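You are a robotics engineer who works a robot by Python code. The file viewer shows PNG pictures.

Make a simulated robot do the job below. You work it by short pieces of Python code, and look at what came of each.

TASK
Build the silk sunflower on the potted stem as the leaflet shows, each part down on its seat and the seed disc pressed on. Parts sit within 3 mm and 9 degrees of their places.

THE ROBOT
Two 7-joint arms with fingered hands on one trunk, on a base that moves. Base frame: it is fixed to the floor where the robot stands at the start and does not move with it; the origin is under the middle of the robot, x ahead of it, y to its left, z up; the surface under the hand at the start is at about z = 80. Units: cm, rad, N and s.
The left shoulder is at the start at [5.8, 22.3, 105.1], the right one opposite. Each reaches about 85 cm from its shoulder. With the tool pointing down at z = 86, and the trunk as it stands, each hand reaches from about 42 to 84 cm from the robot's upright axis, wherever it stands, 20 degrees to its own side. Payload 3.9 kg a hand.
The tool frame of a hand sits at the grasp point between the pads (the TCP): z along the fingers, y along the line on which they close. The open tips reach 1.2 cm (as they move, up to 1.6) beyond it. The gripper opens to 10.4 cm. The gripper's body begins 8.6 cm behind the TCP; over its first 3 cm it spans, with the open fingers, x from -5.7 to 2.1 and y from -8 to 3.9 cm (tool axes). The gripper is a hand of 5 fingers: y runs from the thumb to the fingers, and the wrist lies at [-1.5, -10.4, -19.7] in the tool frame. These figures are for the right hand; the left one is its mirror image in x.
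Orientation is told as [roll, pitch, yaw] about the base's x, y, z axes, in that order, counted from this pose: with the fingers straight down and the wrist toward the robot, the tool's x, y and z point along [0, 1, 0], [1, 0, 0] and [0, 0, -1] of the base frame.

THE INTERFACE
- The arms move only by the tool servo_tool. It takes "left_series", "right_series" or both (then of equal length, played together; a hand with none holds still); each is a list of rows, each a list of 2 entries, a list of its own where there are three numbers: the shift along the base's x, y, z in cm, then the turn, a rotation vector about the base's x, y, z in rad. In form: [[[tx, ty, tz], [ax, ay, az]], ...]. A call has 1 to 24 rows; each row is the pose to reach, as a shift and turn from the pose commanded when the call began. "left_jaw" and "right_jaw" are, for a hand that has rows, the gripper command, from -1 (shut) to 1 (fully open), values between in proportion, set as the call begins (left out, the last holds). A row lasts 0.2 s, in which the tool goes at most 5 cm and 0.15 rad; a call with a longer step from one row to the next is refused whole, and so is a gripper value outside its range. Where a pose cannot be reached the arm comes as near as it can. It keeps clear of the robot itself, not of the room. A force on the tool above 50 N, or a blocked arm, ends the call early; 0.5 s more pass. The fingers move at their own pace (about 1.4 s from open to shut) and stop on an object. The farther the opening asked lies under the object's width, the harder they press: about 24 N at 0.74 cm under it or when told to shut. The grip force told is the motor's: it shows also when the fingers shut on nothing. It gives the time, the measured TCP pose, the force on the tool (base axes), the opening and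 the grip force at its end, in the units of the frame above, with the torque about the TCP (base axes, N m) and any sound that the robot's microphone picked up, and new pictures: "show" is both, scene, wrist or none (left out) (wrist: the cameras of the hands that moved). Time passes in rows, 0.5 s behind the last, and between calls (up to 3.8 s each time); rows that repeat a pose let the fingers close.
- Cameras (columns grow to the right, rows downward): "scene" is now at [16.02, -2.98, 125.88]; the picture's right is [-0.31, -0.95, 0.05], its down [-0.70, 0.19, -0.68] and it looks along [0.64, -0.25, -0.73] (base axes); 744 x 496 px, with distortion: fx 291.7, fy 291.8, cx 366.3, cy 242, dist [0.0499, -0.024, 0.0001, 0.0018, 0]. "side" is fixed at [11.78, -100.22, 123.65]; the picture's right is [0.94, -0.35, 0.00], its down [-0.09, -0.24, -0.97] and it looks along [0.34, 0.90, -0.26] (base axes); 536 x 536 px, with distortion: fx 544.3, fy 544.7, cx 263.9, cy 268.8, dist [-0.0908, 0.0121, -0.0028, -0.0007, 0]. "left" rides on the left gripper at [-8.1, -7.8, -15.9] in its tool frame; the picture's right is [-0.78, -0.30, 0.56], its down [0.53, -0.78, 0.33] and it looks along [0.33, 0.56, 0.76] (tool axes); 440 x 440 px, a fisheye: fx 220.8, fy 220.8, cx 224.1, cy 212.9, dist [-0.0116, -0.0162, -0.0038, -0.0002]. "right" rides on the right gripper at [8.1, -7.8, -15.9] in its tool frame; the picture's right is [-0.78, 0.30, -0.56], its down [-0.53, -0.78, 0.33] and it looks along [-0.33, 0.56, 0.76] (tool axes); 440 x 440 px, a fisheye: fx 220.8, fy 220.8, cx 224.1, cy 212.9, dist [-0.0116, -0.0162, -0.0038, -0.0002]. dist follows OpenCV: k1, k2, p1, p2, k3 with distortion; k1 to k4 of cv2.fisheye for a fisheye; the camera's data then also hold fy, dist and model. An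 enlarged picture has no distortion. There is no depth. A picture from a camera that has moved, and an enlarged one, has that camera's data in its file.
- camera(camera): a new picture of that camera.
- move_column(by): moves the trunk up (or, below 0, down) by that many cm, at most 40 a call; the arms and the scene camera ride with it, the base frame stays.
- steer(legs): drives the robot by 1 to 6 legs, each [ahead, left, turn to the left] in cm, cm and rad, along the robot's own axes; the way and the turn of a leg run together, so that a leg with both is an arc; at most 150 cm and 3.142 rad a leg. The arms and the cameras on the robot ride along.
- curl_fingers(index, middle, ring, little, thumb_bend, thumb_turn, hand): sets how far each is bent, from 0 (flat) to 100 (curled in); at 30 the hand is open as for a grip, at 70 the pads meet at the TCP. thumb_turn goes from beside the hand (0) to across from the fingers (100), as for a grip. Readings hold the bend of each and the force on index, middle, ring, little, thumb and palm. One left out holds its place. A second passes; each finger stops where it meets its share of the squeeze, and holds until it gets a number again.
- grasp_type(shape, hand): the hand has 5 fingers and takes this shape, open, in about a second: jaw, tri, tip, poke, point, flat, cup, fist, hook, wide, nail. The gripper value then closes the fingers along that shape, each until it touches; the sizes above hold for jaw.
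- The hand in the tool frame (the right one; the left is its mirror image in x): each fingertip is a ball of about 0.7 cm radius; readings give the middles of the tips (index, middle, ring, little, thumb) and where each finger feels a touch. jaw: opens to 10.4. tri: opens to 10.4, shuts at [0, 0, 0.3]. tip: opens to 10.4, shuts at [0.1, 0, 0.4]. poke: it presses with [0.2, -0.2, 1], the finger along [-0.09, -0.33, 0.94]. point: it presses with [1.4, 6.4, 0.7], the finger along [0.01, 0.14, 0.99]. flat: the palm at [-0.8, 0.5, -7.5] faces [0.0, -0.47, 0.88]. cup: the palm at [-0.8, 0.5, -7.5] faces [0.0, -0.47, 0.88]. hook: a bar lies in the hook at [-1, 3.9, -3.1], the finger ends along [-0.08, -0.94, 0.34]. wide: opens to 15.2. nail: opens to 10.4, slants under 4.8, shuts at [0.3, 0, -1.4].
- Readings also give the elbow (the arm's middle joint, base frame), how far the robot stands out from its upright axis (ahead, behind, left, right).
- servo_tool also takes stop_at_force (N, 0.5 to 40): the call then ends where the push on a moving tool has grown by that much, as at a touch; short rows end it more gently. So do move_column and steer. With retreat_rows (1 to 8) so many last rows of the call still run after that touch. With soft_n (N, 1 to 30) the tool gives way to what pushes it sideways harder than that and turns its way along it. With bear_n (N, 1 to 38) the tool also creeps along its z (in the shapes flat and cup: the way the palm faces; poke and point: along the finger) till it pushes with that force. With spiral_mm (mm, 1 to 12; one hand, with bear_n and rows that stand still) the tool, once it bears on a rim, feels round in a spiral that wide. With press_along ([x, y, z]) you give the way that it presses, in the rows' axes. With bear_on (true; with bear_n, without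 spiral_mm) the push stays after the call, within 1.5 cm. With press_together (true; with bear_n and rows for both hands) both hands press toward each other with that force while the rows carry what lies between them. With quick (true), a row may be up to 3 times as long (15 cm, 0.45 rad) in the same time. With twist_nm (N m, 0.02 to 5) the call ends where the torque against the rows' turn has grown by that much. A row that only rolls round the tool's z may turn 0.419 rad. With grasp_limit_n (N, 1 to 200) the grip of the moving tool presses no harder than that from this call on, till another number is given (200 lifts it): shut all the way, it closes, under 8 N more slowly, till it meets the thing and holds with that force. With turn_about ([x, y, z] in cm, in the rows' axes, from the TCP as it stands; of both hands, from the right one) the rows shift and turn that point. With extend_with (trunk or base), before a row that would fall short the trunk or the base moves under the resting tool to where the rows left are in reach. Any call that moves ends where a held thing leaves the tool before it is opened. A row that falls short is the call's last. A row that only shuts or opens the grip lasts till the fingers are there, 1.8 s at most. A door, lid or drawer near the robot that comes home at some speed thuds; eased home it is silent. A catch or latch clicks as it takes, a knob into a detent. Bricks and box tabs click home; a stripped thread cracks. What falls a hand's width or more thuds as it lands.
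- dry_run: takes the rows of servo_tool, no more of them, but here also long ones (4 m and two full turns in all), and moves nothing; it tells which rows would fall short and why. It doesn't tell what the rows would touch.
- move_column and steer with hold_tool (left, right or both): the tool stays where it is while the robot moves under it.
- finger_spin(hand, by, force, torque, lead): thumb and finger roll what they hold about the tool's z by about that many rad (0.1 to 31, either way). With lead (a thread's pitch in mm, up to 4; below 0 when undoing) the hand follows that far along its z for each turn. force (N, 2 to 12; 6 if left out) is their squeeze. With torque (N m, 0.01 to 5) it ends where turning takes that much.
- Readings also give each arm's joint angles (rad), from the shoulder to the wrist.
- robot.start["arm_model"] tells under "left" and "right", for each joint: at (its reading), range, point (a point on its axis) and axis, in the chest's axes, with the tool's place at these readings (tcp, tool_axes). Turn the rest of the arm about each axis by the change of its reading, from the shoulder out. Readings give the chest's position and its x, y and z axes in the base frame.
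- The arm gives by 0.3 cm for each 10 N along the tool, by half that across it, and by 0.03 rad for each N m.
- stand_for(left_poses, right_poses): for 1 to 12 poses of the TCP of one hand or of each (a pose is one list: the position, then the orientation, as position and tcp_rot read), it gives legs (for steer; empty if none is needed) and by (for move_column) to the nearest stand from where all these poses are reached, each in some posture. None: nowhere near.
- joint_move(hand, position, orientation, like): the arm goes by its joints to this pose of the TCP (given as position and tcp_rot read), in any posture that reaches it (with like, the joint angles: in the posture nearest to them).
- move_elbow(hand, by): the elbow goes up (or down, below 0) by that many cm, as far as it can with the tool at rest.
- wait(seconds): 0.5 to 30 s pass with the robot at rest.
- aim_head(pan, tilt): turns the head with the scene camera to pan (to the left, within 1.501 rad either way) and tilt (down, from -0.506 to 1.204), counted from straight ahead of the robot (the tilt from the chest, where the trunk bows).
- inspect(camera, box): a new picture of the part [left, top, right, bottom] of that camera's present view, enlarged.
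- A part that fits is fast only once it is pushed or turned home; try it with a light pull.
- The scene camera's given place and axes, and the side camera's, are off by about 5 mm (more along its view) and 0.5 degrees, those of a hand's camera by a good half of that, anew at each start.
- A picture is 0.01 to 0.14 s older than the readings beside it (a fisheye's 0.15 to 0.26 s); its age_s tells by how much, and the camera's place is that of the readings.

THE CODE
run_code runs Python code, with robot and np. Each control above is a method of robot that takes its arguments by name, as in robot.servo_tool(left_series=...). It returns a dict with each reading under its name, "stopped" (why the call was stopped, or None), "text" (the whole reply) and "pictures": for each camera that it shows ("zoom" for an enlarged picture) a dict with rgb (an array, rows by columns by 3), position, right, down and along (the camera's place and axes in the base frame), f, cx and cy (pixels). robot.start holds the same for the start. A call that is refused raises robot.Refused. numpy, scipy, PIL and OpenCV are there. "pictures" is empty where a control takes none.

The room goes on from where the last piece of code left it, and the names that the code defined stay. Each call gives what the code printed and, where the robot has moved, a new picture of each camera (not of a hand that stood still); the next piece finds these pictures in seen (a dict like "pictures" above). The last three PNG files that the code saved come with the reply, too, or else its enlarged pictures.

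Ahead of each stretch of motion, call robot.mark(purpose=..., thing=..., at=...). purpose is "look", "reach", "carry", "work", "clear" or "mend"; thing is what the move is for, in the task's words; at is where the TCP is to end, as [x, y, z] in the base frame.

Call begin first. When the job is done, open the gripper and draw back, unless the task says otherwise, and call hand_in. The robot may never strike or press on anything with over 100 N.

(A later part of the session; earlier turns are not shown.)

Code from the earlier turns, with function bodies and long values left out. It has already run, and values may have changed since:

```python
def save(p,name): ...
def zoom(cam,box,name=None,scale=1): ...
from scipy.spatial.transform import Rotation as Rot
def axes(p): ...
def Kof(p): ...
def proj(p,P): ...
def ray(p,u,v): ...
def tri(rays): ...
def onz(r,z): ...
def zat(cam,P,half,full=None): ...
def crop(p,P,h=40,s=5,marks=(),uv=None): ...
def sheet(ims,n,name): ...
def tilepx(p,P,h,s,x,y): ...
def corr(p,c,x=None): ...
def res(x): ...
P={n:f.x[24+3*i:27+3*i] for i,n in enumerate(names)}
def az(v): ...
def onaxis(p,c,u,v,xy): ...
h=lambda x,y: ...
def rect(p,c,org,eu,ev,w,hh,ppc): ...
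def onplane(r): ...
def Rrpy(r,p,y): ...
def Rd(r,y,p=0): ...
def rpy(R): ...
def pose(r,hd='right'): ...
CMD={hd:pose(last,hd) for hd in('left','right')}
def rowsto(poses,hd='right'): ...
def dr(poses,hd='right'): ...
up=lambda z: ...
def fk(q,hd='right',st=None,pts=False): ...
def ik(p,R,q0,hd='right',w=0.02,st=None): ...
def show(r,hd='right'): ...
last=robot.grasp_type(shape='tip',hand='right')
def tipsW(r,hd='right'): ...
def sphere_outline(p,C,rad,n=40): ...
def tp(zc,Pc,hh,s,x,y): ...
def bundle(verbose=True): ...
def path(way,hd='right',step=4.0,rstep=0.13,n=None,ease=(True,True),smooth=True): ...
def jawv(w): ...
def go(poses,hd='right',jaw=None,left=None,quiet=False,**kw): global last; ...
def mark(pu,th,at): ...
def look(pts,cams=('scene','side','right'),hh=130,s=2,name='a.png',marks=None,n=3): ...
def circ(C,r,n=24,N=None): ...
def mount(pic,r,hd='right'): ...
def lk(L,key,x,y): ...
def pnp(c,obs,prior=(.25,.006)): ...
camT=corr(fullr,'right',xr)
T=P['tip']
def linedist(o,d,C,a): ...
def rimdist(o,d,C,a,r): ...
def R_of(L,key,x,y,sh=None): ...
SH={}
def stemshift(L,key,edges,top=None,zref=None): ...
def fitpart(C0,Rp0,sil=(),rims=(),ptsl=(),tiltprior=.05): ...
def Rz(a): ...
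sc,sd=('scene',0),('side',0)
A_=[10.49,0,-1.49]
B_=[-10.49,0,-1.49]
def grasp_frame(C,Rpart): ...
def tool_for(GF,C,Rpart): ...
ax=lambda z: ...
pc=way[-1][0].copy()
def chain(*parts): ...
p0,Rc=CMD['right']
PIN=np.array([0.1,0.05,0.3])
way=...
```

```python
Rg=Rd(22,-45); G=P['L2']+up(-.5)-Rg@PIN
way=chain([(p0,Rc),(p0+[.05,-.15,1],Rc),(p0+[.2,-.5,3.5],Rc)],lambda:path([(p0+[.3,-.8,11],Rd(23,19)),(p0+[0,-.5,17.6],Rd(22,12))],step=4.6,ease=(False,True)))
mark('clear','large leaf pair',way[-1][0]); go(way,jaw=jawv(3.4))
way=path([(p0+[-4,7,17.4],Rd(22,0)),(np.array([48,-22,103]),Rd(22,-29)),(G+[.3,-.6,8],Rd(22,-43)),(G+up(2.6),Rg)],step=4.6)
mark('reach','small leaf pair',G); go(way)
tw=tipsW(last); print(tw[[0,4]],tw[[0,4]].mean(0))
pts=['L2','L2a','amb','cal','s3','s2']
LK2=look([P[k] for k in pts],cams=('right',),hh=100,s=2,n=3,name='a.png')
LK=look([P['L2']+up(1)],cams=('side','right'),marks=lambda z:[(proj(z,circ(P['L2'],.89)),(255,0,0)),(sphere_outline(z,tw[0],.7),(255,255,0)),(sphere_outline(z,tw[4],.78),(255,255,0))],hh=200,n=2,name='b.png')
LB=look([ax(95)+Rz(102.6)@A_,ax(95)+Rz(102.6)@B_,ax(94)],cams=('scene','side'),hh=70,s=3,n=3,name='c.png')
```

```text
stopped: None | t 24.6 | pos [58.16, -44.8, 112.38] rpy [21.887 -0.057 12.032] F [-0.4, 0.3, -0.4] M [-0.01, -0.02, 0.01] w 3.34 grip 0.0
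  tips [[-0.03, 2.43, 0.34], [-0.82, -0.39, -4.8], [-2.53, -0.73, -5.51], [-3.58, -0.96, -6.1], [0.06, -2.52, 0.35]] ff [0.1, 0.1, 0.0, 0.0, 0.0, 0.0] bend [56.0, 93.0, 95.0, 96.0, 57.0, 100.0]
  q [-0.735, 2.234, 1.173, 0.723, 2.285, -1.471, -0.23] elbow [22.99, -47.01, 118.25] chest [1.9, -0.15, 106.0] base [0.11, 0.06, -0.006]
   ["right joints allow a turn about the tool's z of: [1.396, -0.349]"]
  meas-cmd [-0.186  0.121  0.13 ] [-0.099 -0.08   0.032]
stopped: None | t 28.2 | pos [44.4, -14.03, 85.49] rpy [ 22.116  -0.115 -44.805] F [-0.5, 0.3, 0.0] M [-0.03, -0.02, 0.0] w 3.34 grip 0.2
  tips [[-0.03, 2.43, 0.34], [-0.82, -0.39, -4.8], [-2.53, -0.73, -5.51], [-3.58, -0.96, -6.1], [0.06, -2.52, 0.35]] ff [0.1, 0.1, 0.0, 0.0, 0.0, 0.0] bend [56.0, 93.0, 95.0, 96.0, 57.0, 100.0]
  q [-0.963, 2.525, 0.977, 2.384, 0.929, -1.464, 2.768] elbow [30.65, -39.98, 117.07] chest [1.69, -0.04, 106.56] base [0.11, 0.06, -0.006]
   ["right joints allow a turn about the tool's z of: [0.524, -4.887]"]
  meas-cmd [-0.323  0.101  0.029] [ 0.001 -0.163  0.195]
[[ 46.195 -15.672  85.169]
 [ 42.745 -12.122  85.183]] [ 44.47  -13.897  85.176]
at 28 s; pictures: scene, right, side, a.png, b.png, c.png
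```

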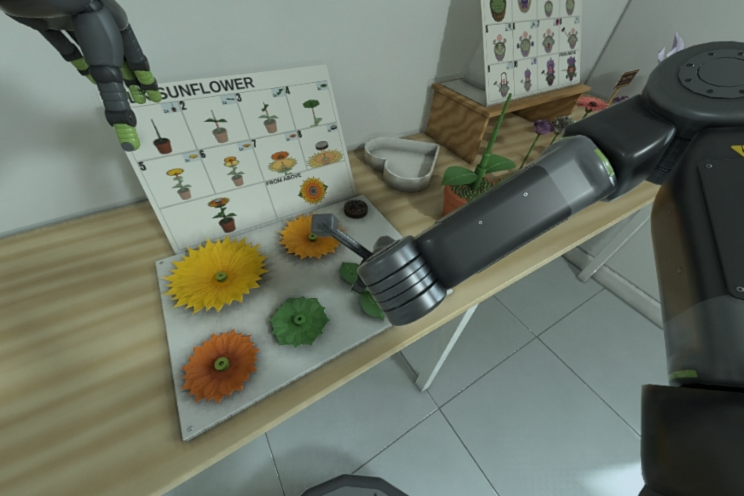

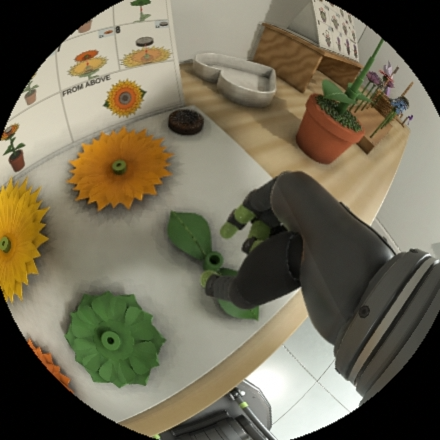

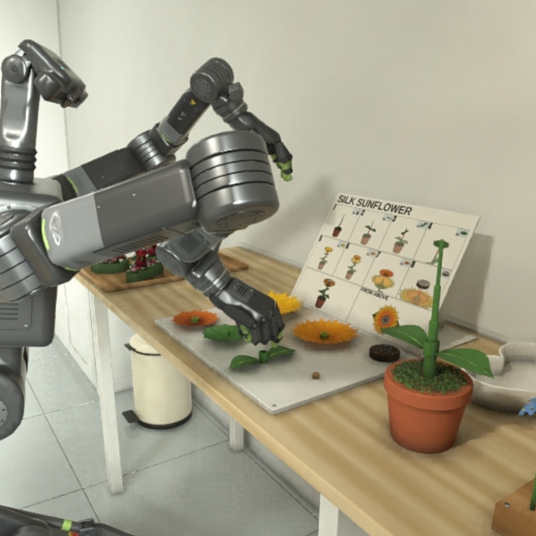

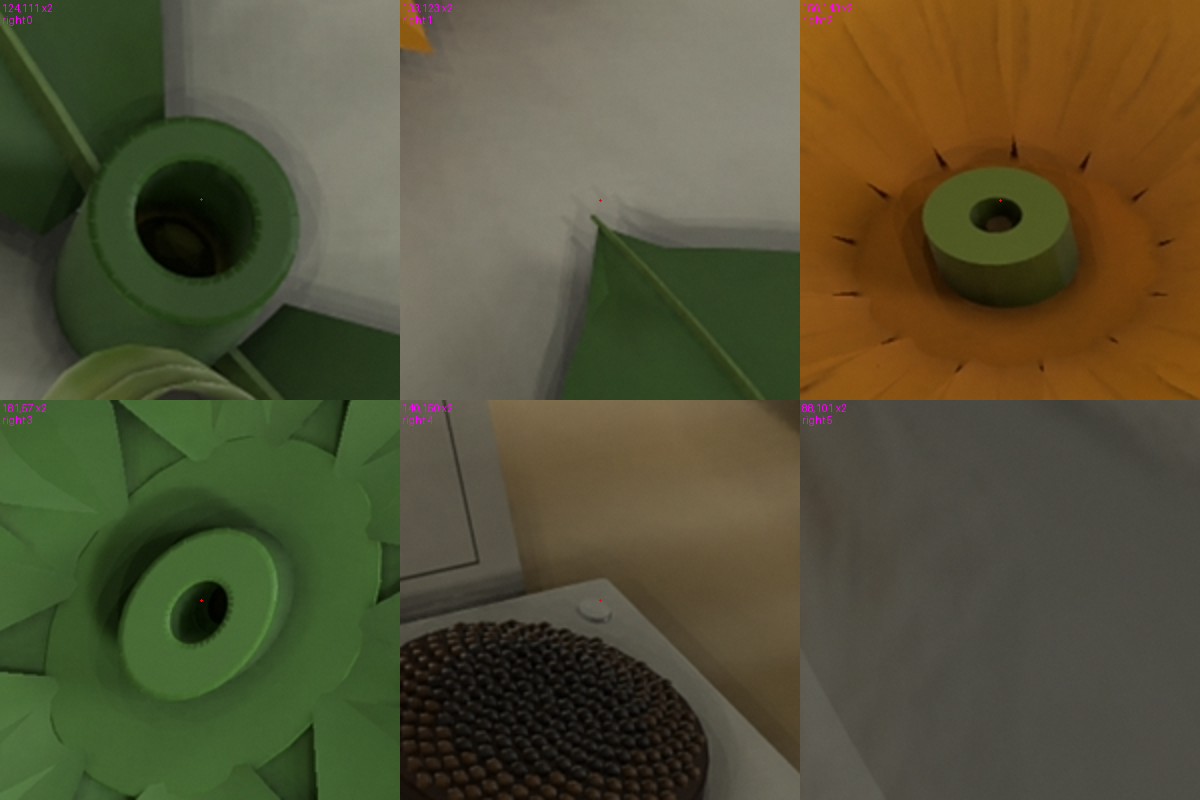

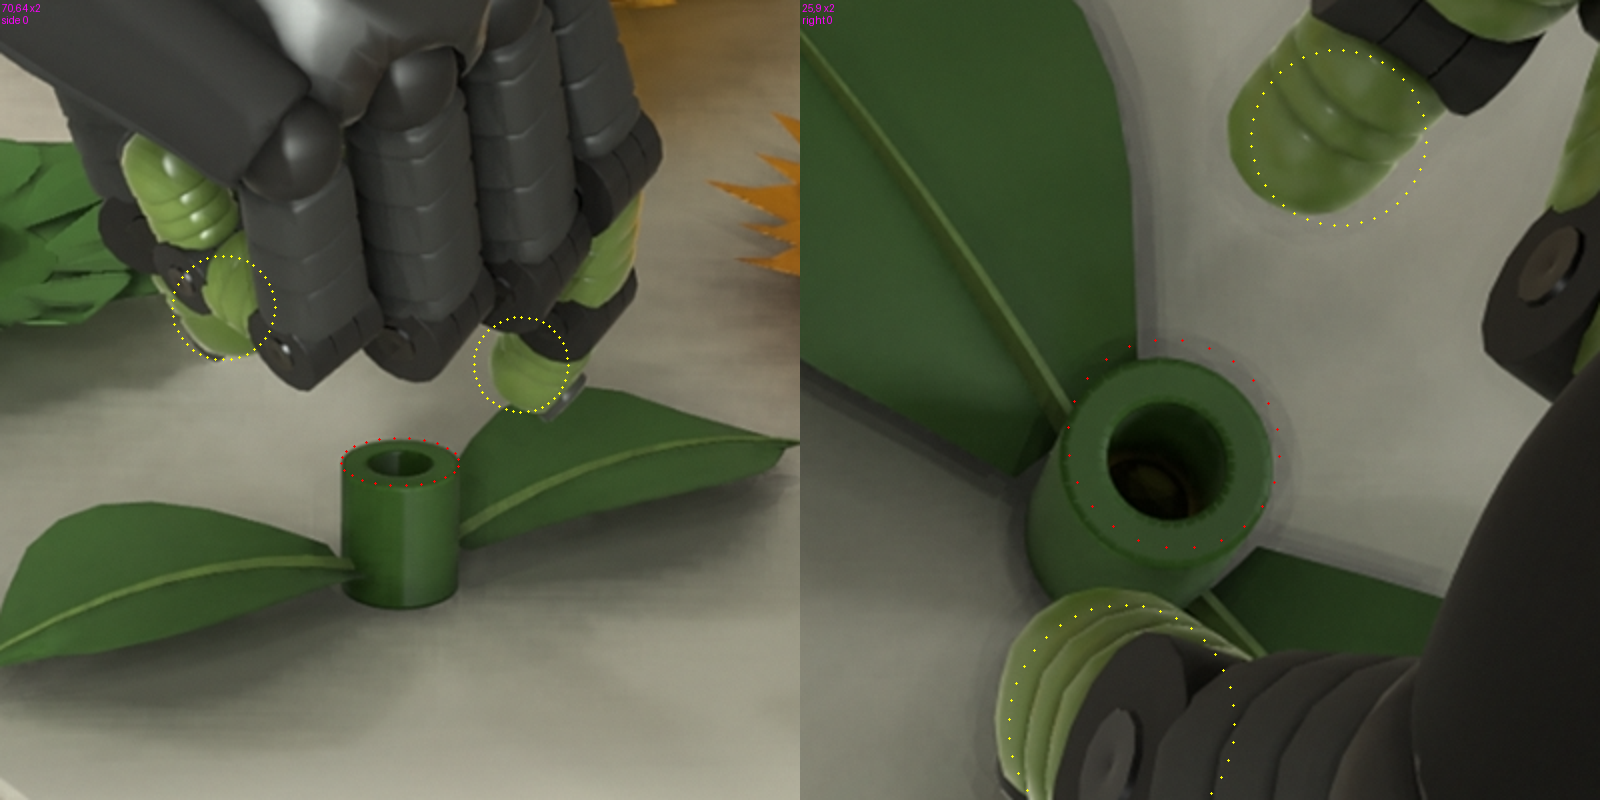

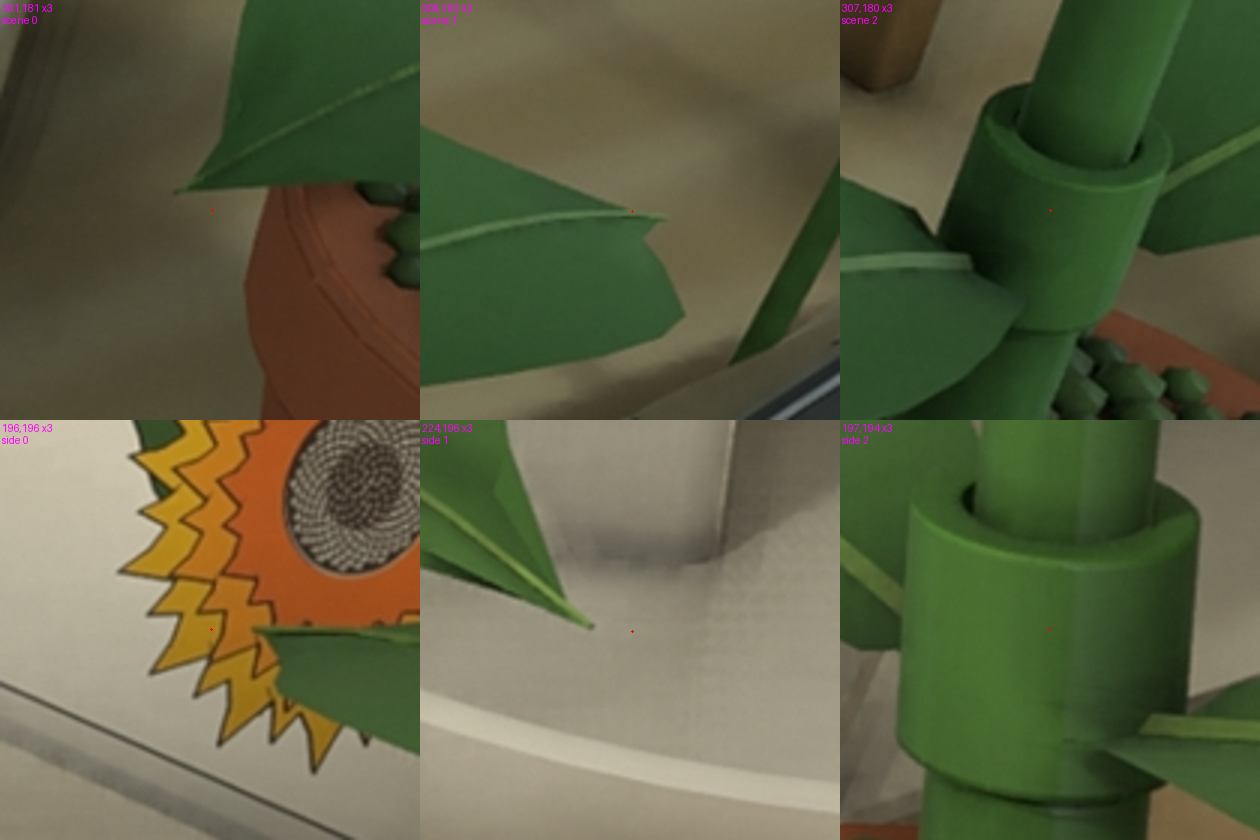

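```python
SH.clear()
Xa,e1=tri([R_of(LB,('scene',0),174,193),R_of(LB,('side',0),253,630)]); Xb,e2=tri([R_of(LB,('scene',1),668,218),R_of(LB,('side',1),594,628)]); print(Xa,Xb,e1,e2,'L1 yaw',az(Xa-Xb))
L1yaw=az(Xa-Xb)
MOUNT=np.array([8.165,-7.752,-15.519]); MROT=axes(camT)@Rd(24,-70)
def truetool(L,obs):
    x=pnp('right',obs); cam=corr(obs[0][1][0],'right',x); R=axes(cam).T@MROT; p=cam['position']-R@MOUNT
    pc,Rc=CMD['right']; print('true-cmd',p-pc,np.degrees(Rot.from_matrix(R@Rc.T).as_rotvec())); return p,R,x
px=[(197,218),(593,215),(996,215),(201,613),(595,608)]
pt,Rt,xr=truetool(LK2,[(P[k],lk(LK2,('right',j),*px[j])) for j,k in enumerate(pts[:5])])
PIN=np.array([.1,-.1,.24]); print('pinch',pt+Rt@PIN,'need',P['L2']+up(-.5)-(pt+Rt@PIN))
```

```text
[ 56.457 -33.65   93.384] [ 60.041 -54.39   93.666] [0.01, 0.01] [0.002, 0.002] L1 yaw 99.80234488394888
pnp right [-0.335 -0.103  0.362] [-0.295  0.047 -0.178] res [0.01  0.029 0.011 0.008 0.007]
true-cmd [-0.014 -0.058  0.013] [ 0.213 -0.402  0.056]
pinch [ 44.769 -13.989  85.29 ] need [ 0.135 -0.033 -2.669]
at 28 s; pictures: none, as the robot has not moved
```

```python
p0,Rg=CMD['right']; dG=np.array([.12,-.03,-2.67]); G=p0+dG
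go([(p0+dG*[.7,.7,.3],Rg),(p0+dG*[1,1,.7],Rg),(G+up(.2),Rg),(G,Rg)],stop_at_force=4)
if not last['stopped']:
    go([(G,Rg)],jaw=-1,grasp_limit_n=9); print([l for l in last['text'].split('\n') if 'touch' in l or 'right_mean' in l])
    LK=look([P['L2']],cams=('side','right'),marks=lambda z:[(proj(z,circ(P['L2'],.89)),(255,0,0))],hh=170,n=2)
    HUB=Rg.T@(P['L2']-G)
    Rp=Rd(22,-45-1); H=T+up(.8+2.0)-Rp@HUB
    way=chain([(G+up(.4),Rg),(G+up(1.2),Rg),(G+up(2.6),Rg)],lambda:path([(G+[.2,-.4,8],Rg),(np.array([49,-23,104]),Rg),(np.array([54,-34,H[2]+1.0]),Rp),(H+[-.6,1.5,.5],Rp),(H,Rp)],step=4.6,ease=(False,True)))
    print(len(way)); print(robot.dry_run(right_series=rowsto(way))['text'])
```

```text
stopped: None | t 29.7 | pos [44.73, -14.03, 82.83] rpy [ 21.772   0.    -44.863] F [-0.3, -0.2, 0.6] M [0.0, -0.01, 0.01] w 3.34 grip 0.1
  tips [[-0.03, 2.43, 0.34], [-0.82, -0.39, -4.8], [-2.53, -0.73, -5.51], [-3.58, -0.96, -6.1], [0.06, -2.52, 0.35]] ff [0.1, 0.0, 0.1, 0.0, 0.0, 0.0] bend [56.0, 93.0, 95.0, 96.0, 57.0, 100.0]
  q [-1.054, 2.543, 0.951, 2.356, 0.845, -1.466, 2.798] elbow [32.01, -39.26, 115.24] chest [1.63, 0.03, 106.86] base [0.11, 0.06, -0.006]
   ["right joints allow a turn about the tool's z of: [0.349, -4.538]"]
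  meas-cmd [-0.113  0.131  0.039] [-0.161  0.161  0.137]
stopped: None | t 31.9 | pos [44.74, -14.01, 82.85] rpy [ 21.715  -0.115 -44.92 ] F [1.3, -2.5, -0.5] M [-0.02, -0.05, -0.02] w 1.23 grip 8.8
  tips [[0.1, 1.25, 0.41], [-0.75, -0.39, -5.52], [-2.5, -0.63, -6.38], [-3.54, -0.76, -6.87], [-0.12, -1.37, 0.32]] ff [10.0, 0.0, 0.1, 0.1, 7.5, 0.0] bend [65.0, 99.0, 100.0, 100.0, 65.0, 100.0]
  q [-1.054, 2.546, 0.953, 2.356, 0.846, -1.47, 2.8] elbow [31.62, -39.18, 115.34] chest [1.66, -0.0, 106.86] base [0.11, 0.06, -0.006]
   ["right joints allow a turn about the tool's z of: [0.349, -4.363]"]
  meas-cmd [-0.103  0.151  0.059] [-0.283  0.12   0.08 ]
['right_mean force: [0.55, -0.61, 0.08]', 'right_touch: [[0.13, 0.86, 0.44], -, -, -, [-0.15, -0.84, 0.15]]']
15
every row is in reach
right fingertips at the last pose, as now bent (base frame): [[59.1, -44.9, 111.4], [55.7, -45.8, 116.7], [54.1, -46.9, 116.8], [53.3, -47.7, 116.8], [57.1, -43.0, 111.5]]
at 32 s; pictures: scene, right, side, a.png
```

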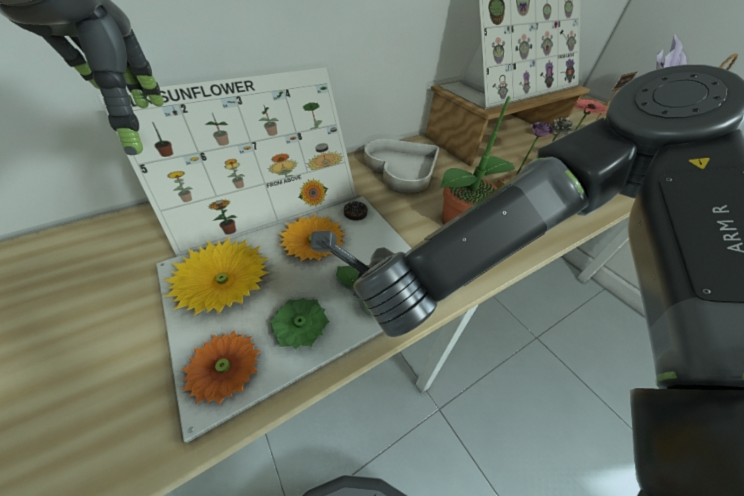

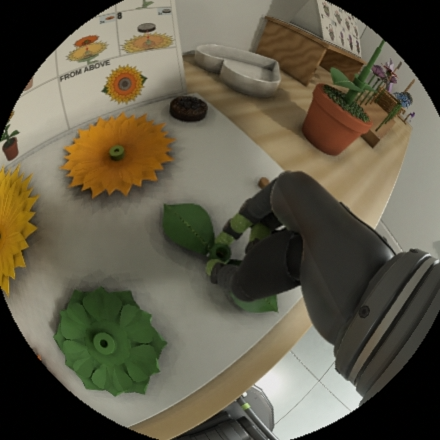

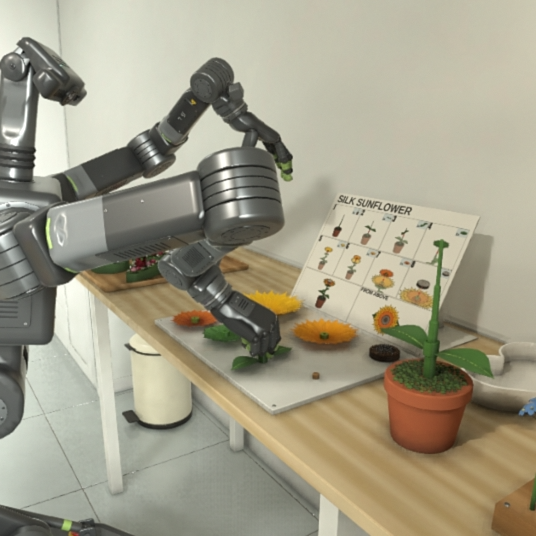

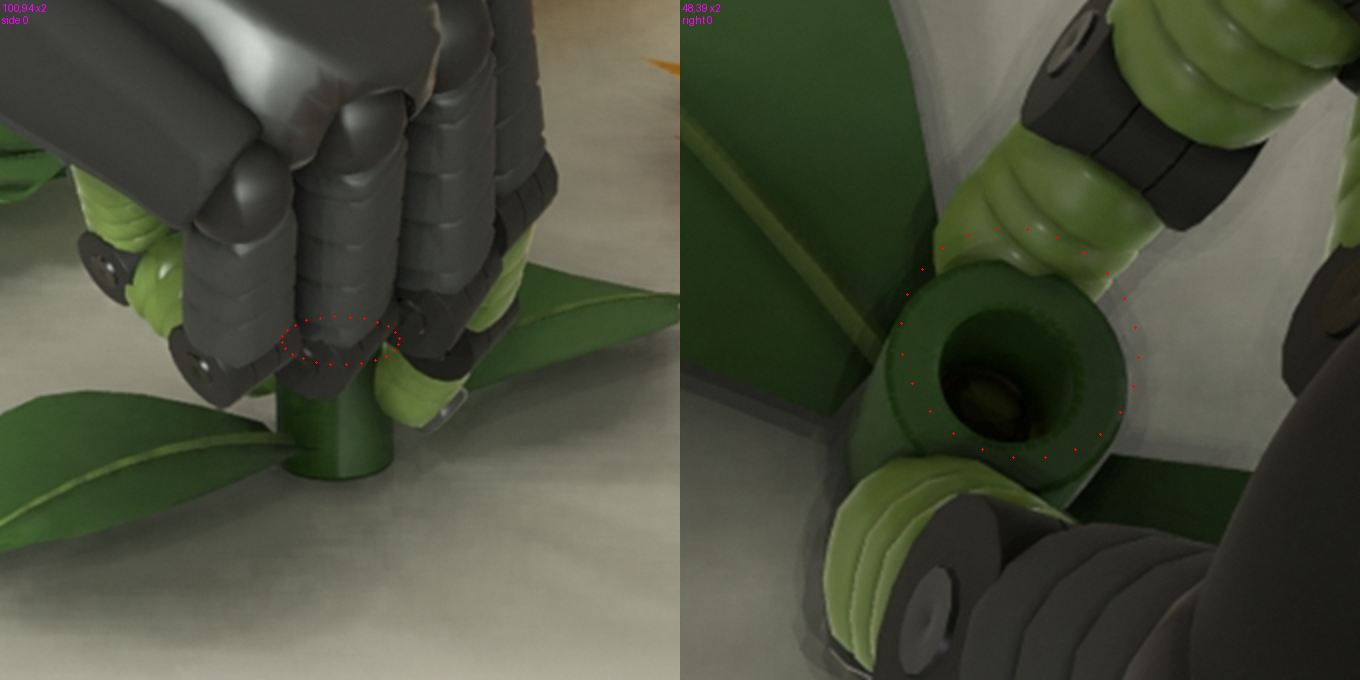

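```python
e=np.array([.04,-.05,0]); way=[(p+e,R) if i<3 else (p,R) for i,(p,R) in enumerate(way)]
mark('carry','small leaf pair',H+up(-12))
go(way)
p,R=CMD['right']; hub=p+R@HUB
A2=np.array([7.67,0,-1.5]);B2=np.array([-7.67,0,-1.5])
LA=look([T+up(1.3)],cams=('scene','side'),marks=lambda z:[],hh=95,s=4,n=2,name='a.png')
LB=look([hub+Rz(8)@A2,hub+Rz(8)@B2],cams=('scene','side','right'),hh=90,s=3,n=3,name='b.png')
```

```text
stopped: None | t 35.9 | pos [58.02, -43.94, 111.88] rpy [ 21.658  -0.115 -46.066] F [-0.2, 0.7, -0.7] M [-0.03, 0.0, 0.03] w 1.15 grip 9.2
  tips [[0.07, 1.22, 0.34], [-0.75, -0.17, -5.85], [-2.49, -0.47, -6.6], [-3.64, -0.67, -7.11], [0.08, -1.38, 0.27]] ff [8.1, 0.0, 0.0, 0.0, 8.0, 0.0] bend [65.0, 100.0, 100.0, 100.0, 65.0, 100.0]
  q [-0.572, 2.066, 1.121, 1.457, 1.454, -1.342, 1.255] elbow [17.08, -50.63, 118.93] chest [1.4, -0.18, 106.96] base [0.11, 0.06, -0.006]
   ["right joints allow a turn about the tool's z of: [1.222, -2.094]"]
  meas-cmd [-0.133  0.244  0.22 ] [-0.32   0.167 -0.066]
at 36 s; pictures: scene, right, side, a.png, b.png
```

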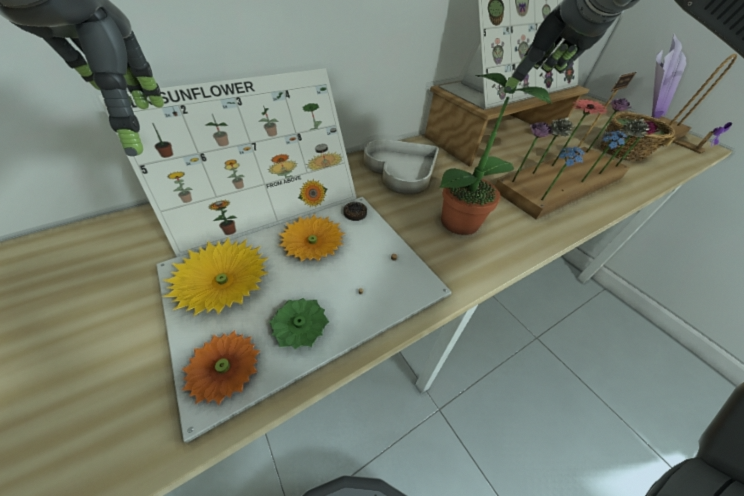

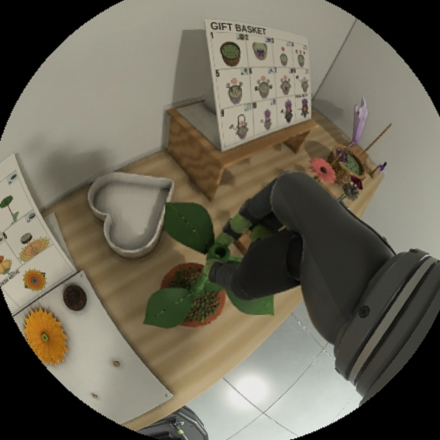

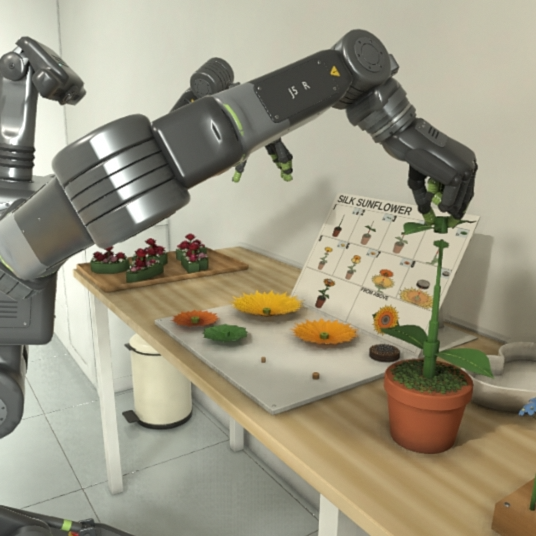

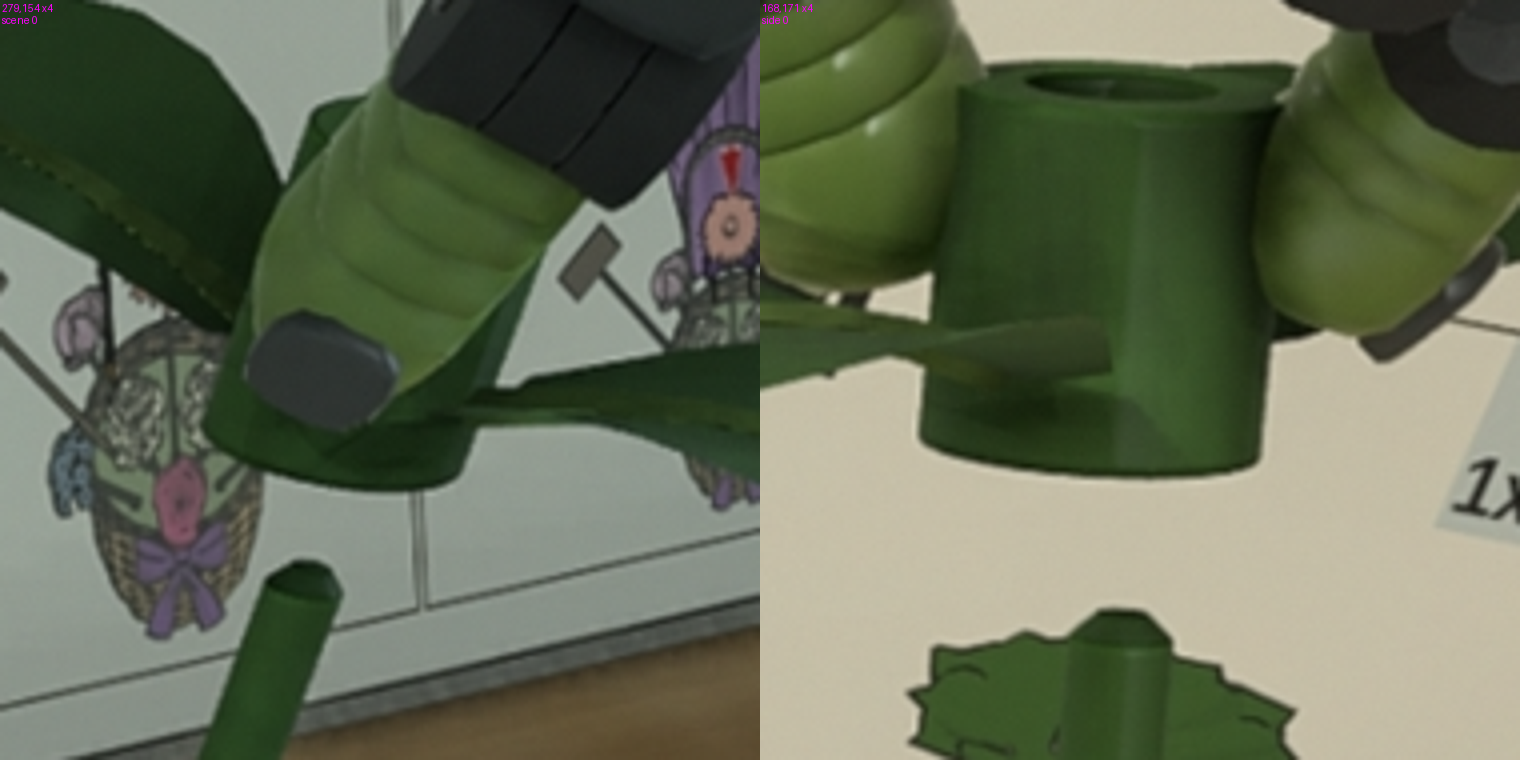

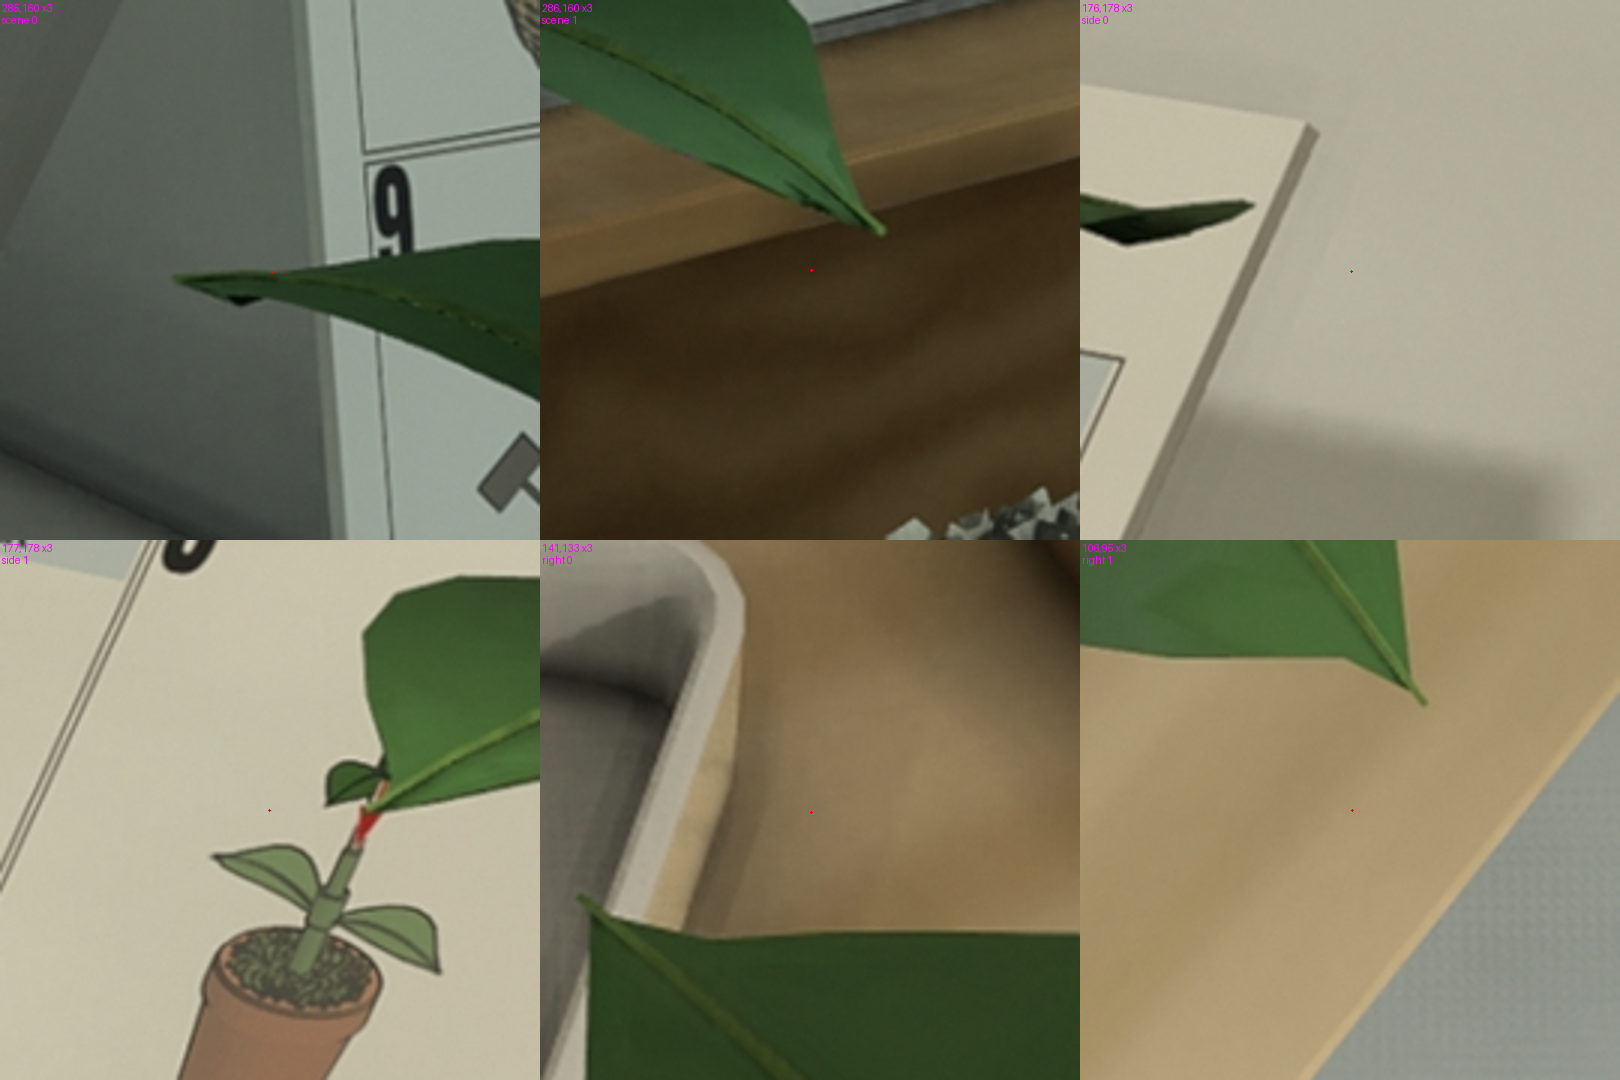

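```python
stemshift(LA,sc,[(265,587),(200,755),(342,600),(282,755)],(309,567)); stemshift(LA,sd,[(1068,645),(1174,648)],(1125,611))
sil=[(R_of(LA,sc,*q),.89) for q in[(310,120),(287,180),(206,420),(543,255),(507,355),(463,470)]]+[(R_of(LA,sd,*q),.89) for q in[(933,285),(925,385),(920,430),(1271,345),(1261,455)]]
rims=[(R_of(LA,sc,*q),-2.0,.88) for q in[(250,467),(310,485),(380,492),(435,487)]]+[(R_of(LA,sd,*q),-2.0,.88) for q in[(960,458),(1050,473),(1150,478),(1230,472)]]
ptsl=[(R_of(LA,sd,1124,87),[0,0,0]),(R_of(LB,('scene',0),173,278),A2),(R_of(LB,('scene',1),885,234),B2),(R_of(LB,('side',1),363,812),B2)]
C,Rpart=fitpart(hub,Rz(15),sil,rims,ptsl)
print('bottom-T',C-2*Rpart[:,2]-T)
GF=grasp_frame(C,Rpart); y0=az(Rpart[:,0])
def blend(s,y1): return Rot.from_rotvec(s*Rot.from_matrix(Rz(y1)@Rpart.T).as_rotvec()).as_matrix()@Rpart
way=[tool_for(GF,ax(z),Rz(y0+(9.8-y0)*s)) for z,s in[(111.8,.1),(111.3,.25),(110.4,.4),(109,.6),(107.4,.8),(106.2,.95),(105.6,1)]]
print(way[0][0]-CMD['right'][0]); print(robot.dry_run(right_series=rowsto(way+[tool_for(GF,ax(100),Rz(9.8))]))['text'])
```

```text
shift scene [-0.02  -0.    -0.046] [np.float64(-0.258), np.float64(-0.277), np.float64(0.272), np.float64(0.263)]
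shift side [-0.019  0.009 -0.026] [np.float64(-0.275), np.float64(0.275)]
res [-0.01  0.01 -0.02 -0.02 -0.   -0.01  0.   -0.    0.   -0.   -0.    0.    0.   -0.01 -0.01  0.01  0.01  0.01  0.01 -0.02  0.01 -0.   -0.01 -0.02
  0.01 -0.02 -0.01 -0.01  0.01 -0.    0.01]
top [ 58.137 -43.738 112.059] axis [0.004 0.002 1.   ] tilt deg 0.27179731872872265 yaw 16.597280375083958
bottom-T [-0.088  0.303  0.87 ]
[ 0.075 -0.306 -0.26 ]
every row is in reach
right fingertips at the last pose, as now bent (base frame): [[59.0, -45.2, 99.4], [55.5, -46.0, 104.9], [53.9, -46.9, 104.8], [52.8, -47.6, 104.9], [57.4, -43.2, 99.5]]
at 36 s; pictures: scene, side
```

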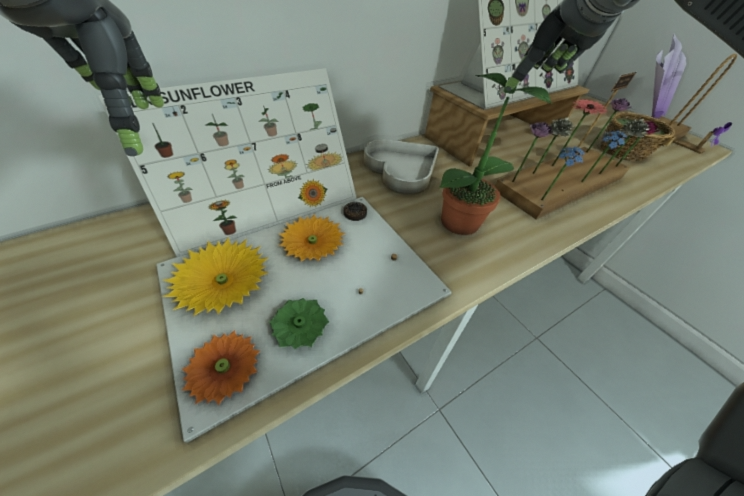

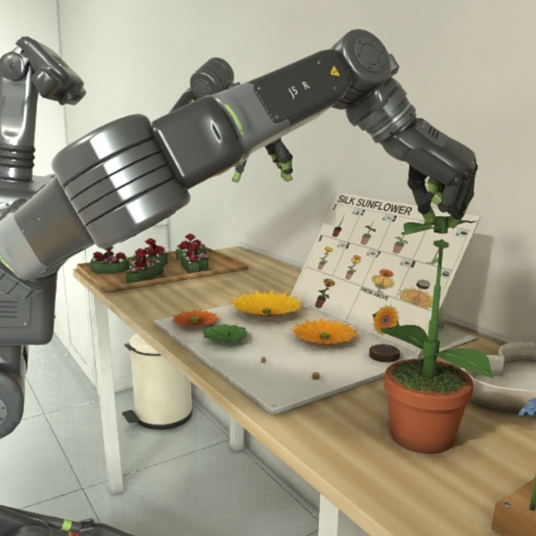

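```python
go(way,stop_at_force=3)
hub=ax(105.6)
LA=look([ax(104.2)],cams=('scene','side'),marks=lambda z:[],hh=95,s=4,n=2,name='a.png')
LB=look([hub+Rz(9.8)@A2,hub+Rz(9.8)@B2],cams=('scene','side'),hh=70,s=3,n=4,name='b.png')
```

```text
stopped: None | t 39.0 | pos [57.96, -44.38, 105.34] rpy [ 22.231   0.    -52.483] F [-0.7, 0.3, -0.5] M [0.01, 0.01, -0.01] w 1.15 grip 8.8
  tips [[0.07, 1.22, 0.34], [-0.75, -0.17, -5.85], [-2.49, -0.47, -6.6], [-3.64, -0.67, -7.11], [0.08, -1.38, 0.27]] ff [8.3, 0.0, 0.1, 0.0, 8.2, 0.1] bend [65.0, 100.0, 100.0, 100.0, 65.0, 100.0]
  q [-0.648, 1.993, 1.073, 1.609, 1.312, -1.295, 1.484] elbow [16.91, -51.68, 116.41] chest [1.37, -0.19, 107.0] base [0.11, 0.06, -0.006]
   ["right joints allow a turn about the tool's z of: [1.571, -2.443]"]
  meas-cmd [-0.221  0.109  0.14 ] [0.063 0.077 0.315]
at 39 s; pictures: scene, right, side, a.png, b.png
```

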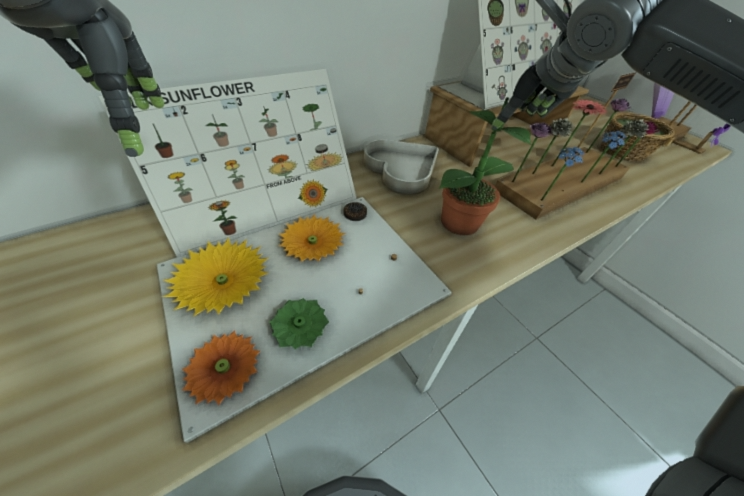

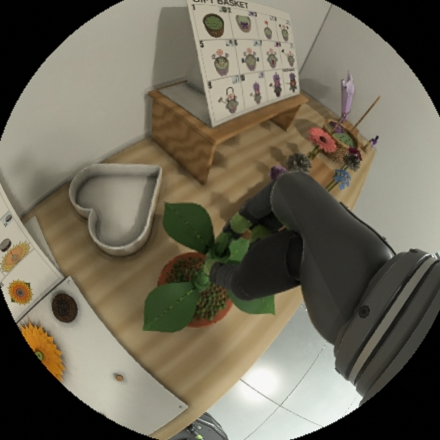

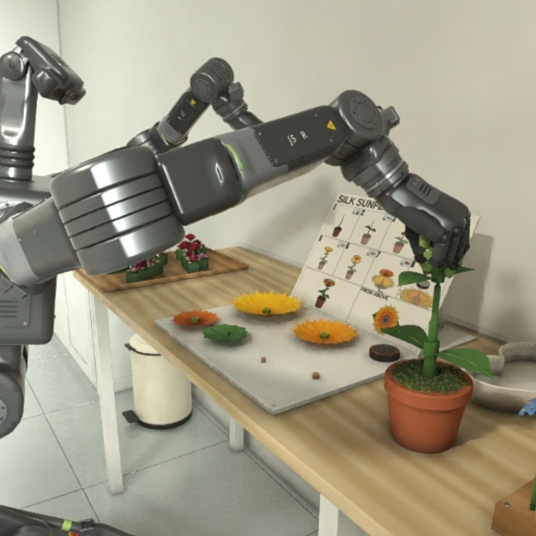

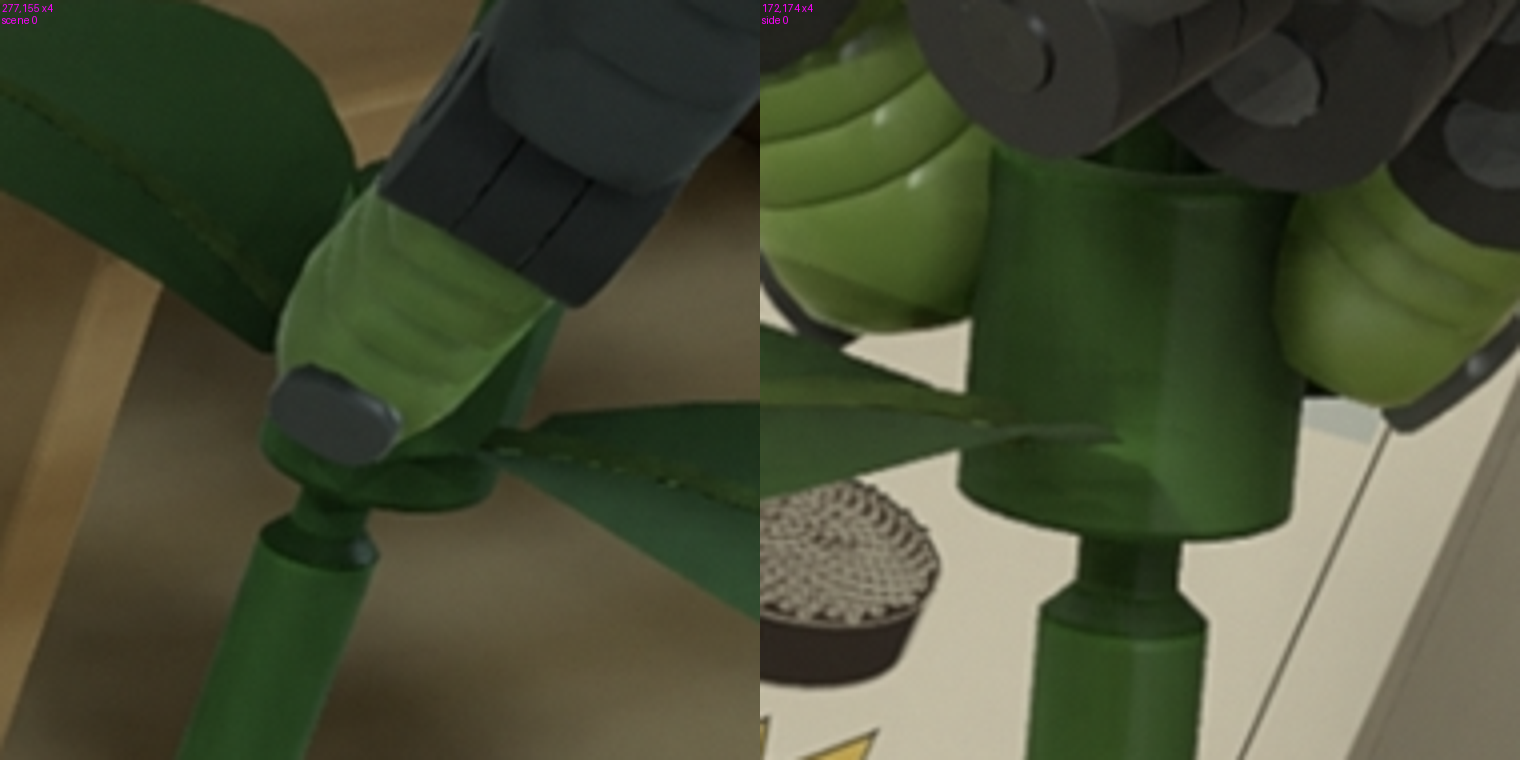

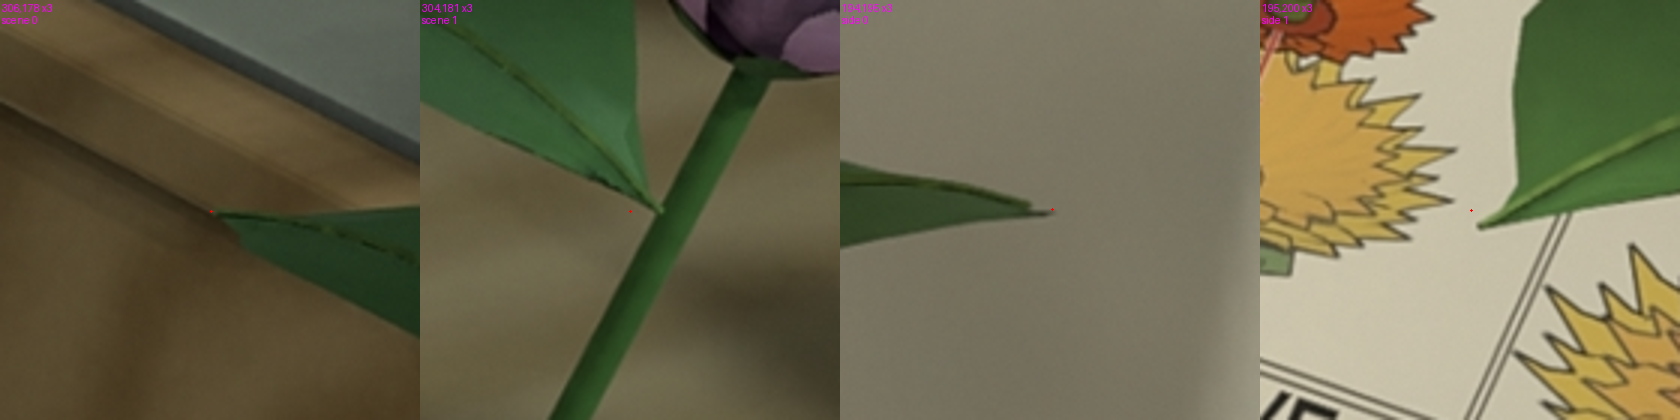

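```python
stemshift(LA,sc,[(258,542),(179,755),(378,562),(303,755)]); stemshift(LA,sd,[(1039,612),(1027,755),(1207,630),(1197,755)])
sil=[(R_of(LA,sc,*q),.89) for q in[(355,178),(261,435),(558,315),(526,410),(496,485)]]+[(R_of(LA,sd,*q),.89) for q in[(972,330),(966,390),(959,480),(1304,400),(1292,512)]]
rims=[(R_of(LA,sc,*q),-2.0,.88) for q in[(280,473),(400,511),(440,512),(475,504)]]+[(R_of(LA,sd,*q),-2.0,.88) for q in[(1000,513),(1070,533),(1200,541),(1260,534)]]
ptsl=[(R_of(LB,('scene',0),212,213),A2),(R_of(LB,('scene',1),663,213),B2),(R_of(LB,('side',1),1479,228),B2)]
C,Rpart=fitpart(hub,Rz(10),sil,rims,ptsl)
print('bottom-axis',C-2*Rpart[:,2]-ax(103))
```

```text
shift scene [-0.011 -0.012  0.   ] [np.float64(-0.445), np.float64(-0.453), np.float64(0.456), np.float64(0.443)]
shift side [-0.016  0.013 -0.   ] [np.float64(-0.453), np.float64(-0.447), np.float64(0.445), np.float64(0.455)]
res [ 0.   -0.02 -0.04  0.01  0.01  0.    0.   -0.01 -0.   -0.    0.01 -0.02 -0.02 -0.02  0.02  0.02  0.01  0.02 -0.01 -0.02  0.01 -0.02 -0.01 -0.01
 -0.    0.01  0.03]
top [ 58.062 -44.171 105.604] axis [-0.001 -0.016  1.   ] tilt deg 0.8920340440374218 yaw 11.245587599885239
bottom-axis [-0.152 -0.095  0.604]
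at 39 s; pictures: none, as the robot has not moved
```

```python
GF=grasp_frame(C,Rpart)
way=[tool_for(GF,ax(z),Rz(10.3)) for z in[105.45,105.1,104.5,103.5,102.3,101.2,100.5,100.15,99.95]]
print(way[0][0]-CMD['right'][0])
mark('carry','small leaf pair',way[-1][0])
go(way,stop_at_force=4)
LA=look([ax(98.8)],cams=('scene','side'),marks=lambda z:[(proj(z,circ(ax(97.8),.645)),(255,255,0))],hh=95,s=4,n=2,name='a.png')
```

```text
[ 0.148  0.118 -0.149]
stopped: None | t 41.9 | pos [58.25, -44.22, 99.78] rpy [ 21.715  -0.859 -53.457] F [-1.0, -0.6, 0.4] M [-0.01, 0.0, 0.01] w 1.04 grip 9.0
  tips [[0.07, 1.22, 0.34], [-0.75, -0.17, -5.85], [-2.49, -0.47, -6.6], [-3.64, -0.67, -7.11], [0.05, -1.41, 0.3]] ff [8.5, 0.0, 0.1, 0.0, 8.5, 0.1] bend [65.0, 100.0, 100.0, 100.0, 65.0, 100.0]
  q [-0.752, 1.958, 1.051, 1.691, 1.194, -1.223, 1.6] elbow [16.6, -52.08, 114.72] chest [1.42, -0.22, 107.09] base [0.11, 0.06, -0.006]
   ["right joints allow a turn about the tool's z of: [1.92, -2.618]"]
  meas-cmd [-0.08   0.15   0.228] [-0.044 -0.086  0.284]
at 42 s; pictures: scene, right, side, a.png
```

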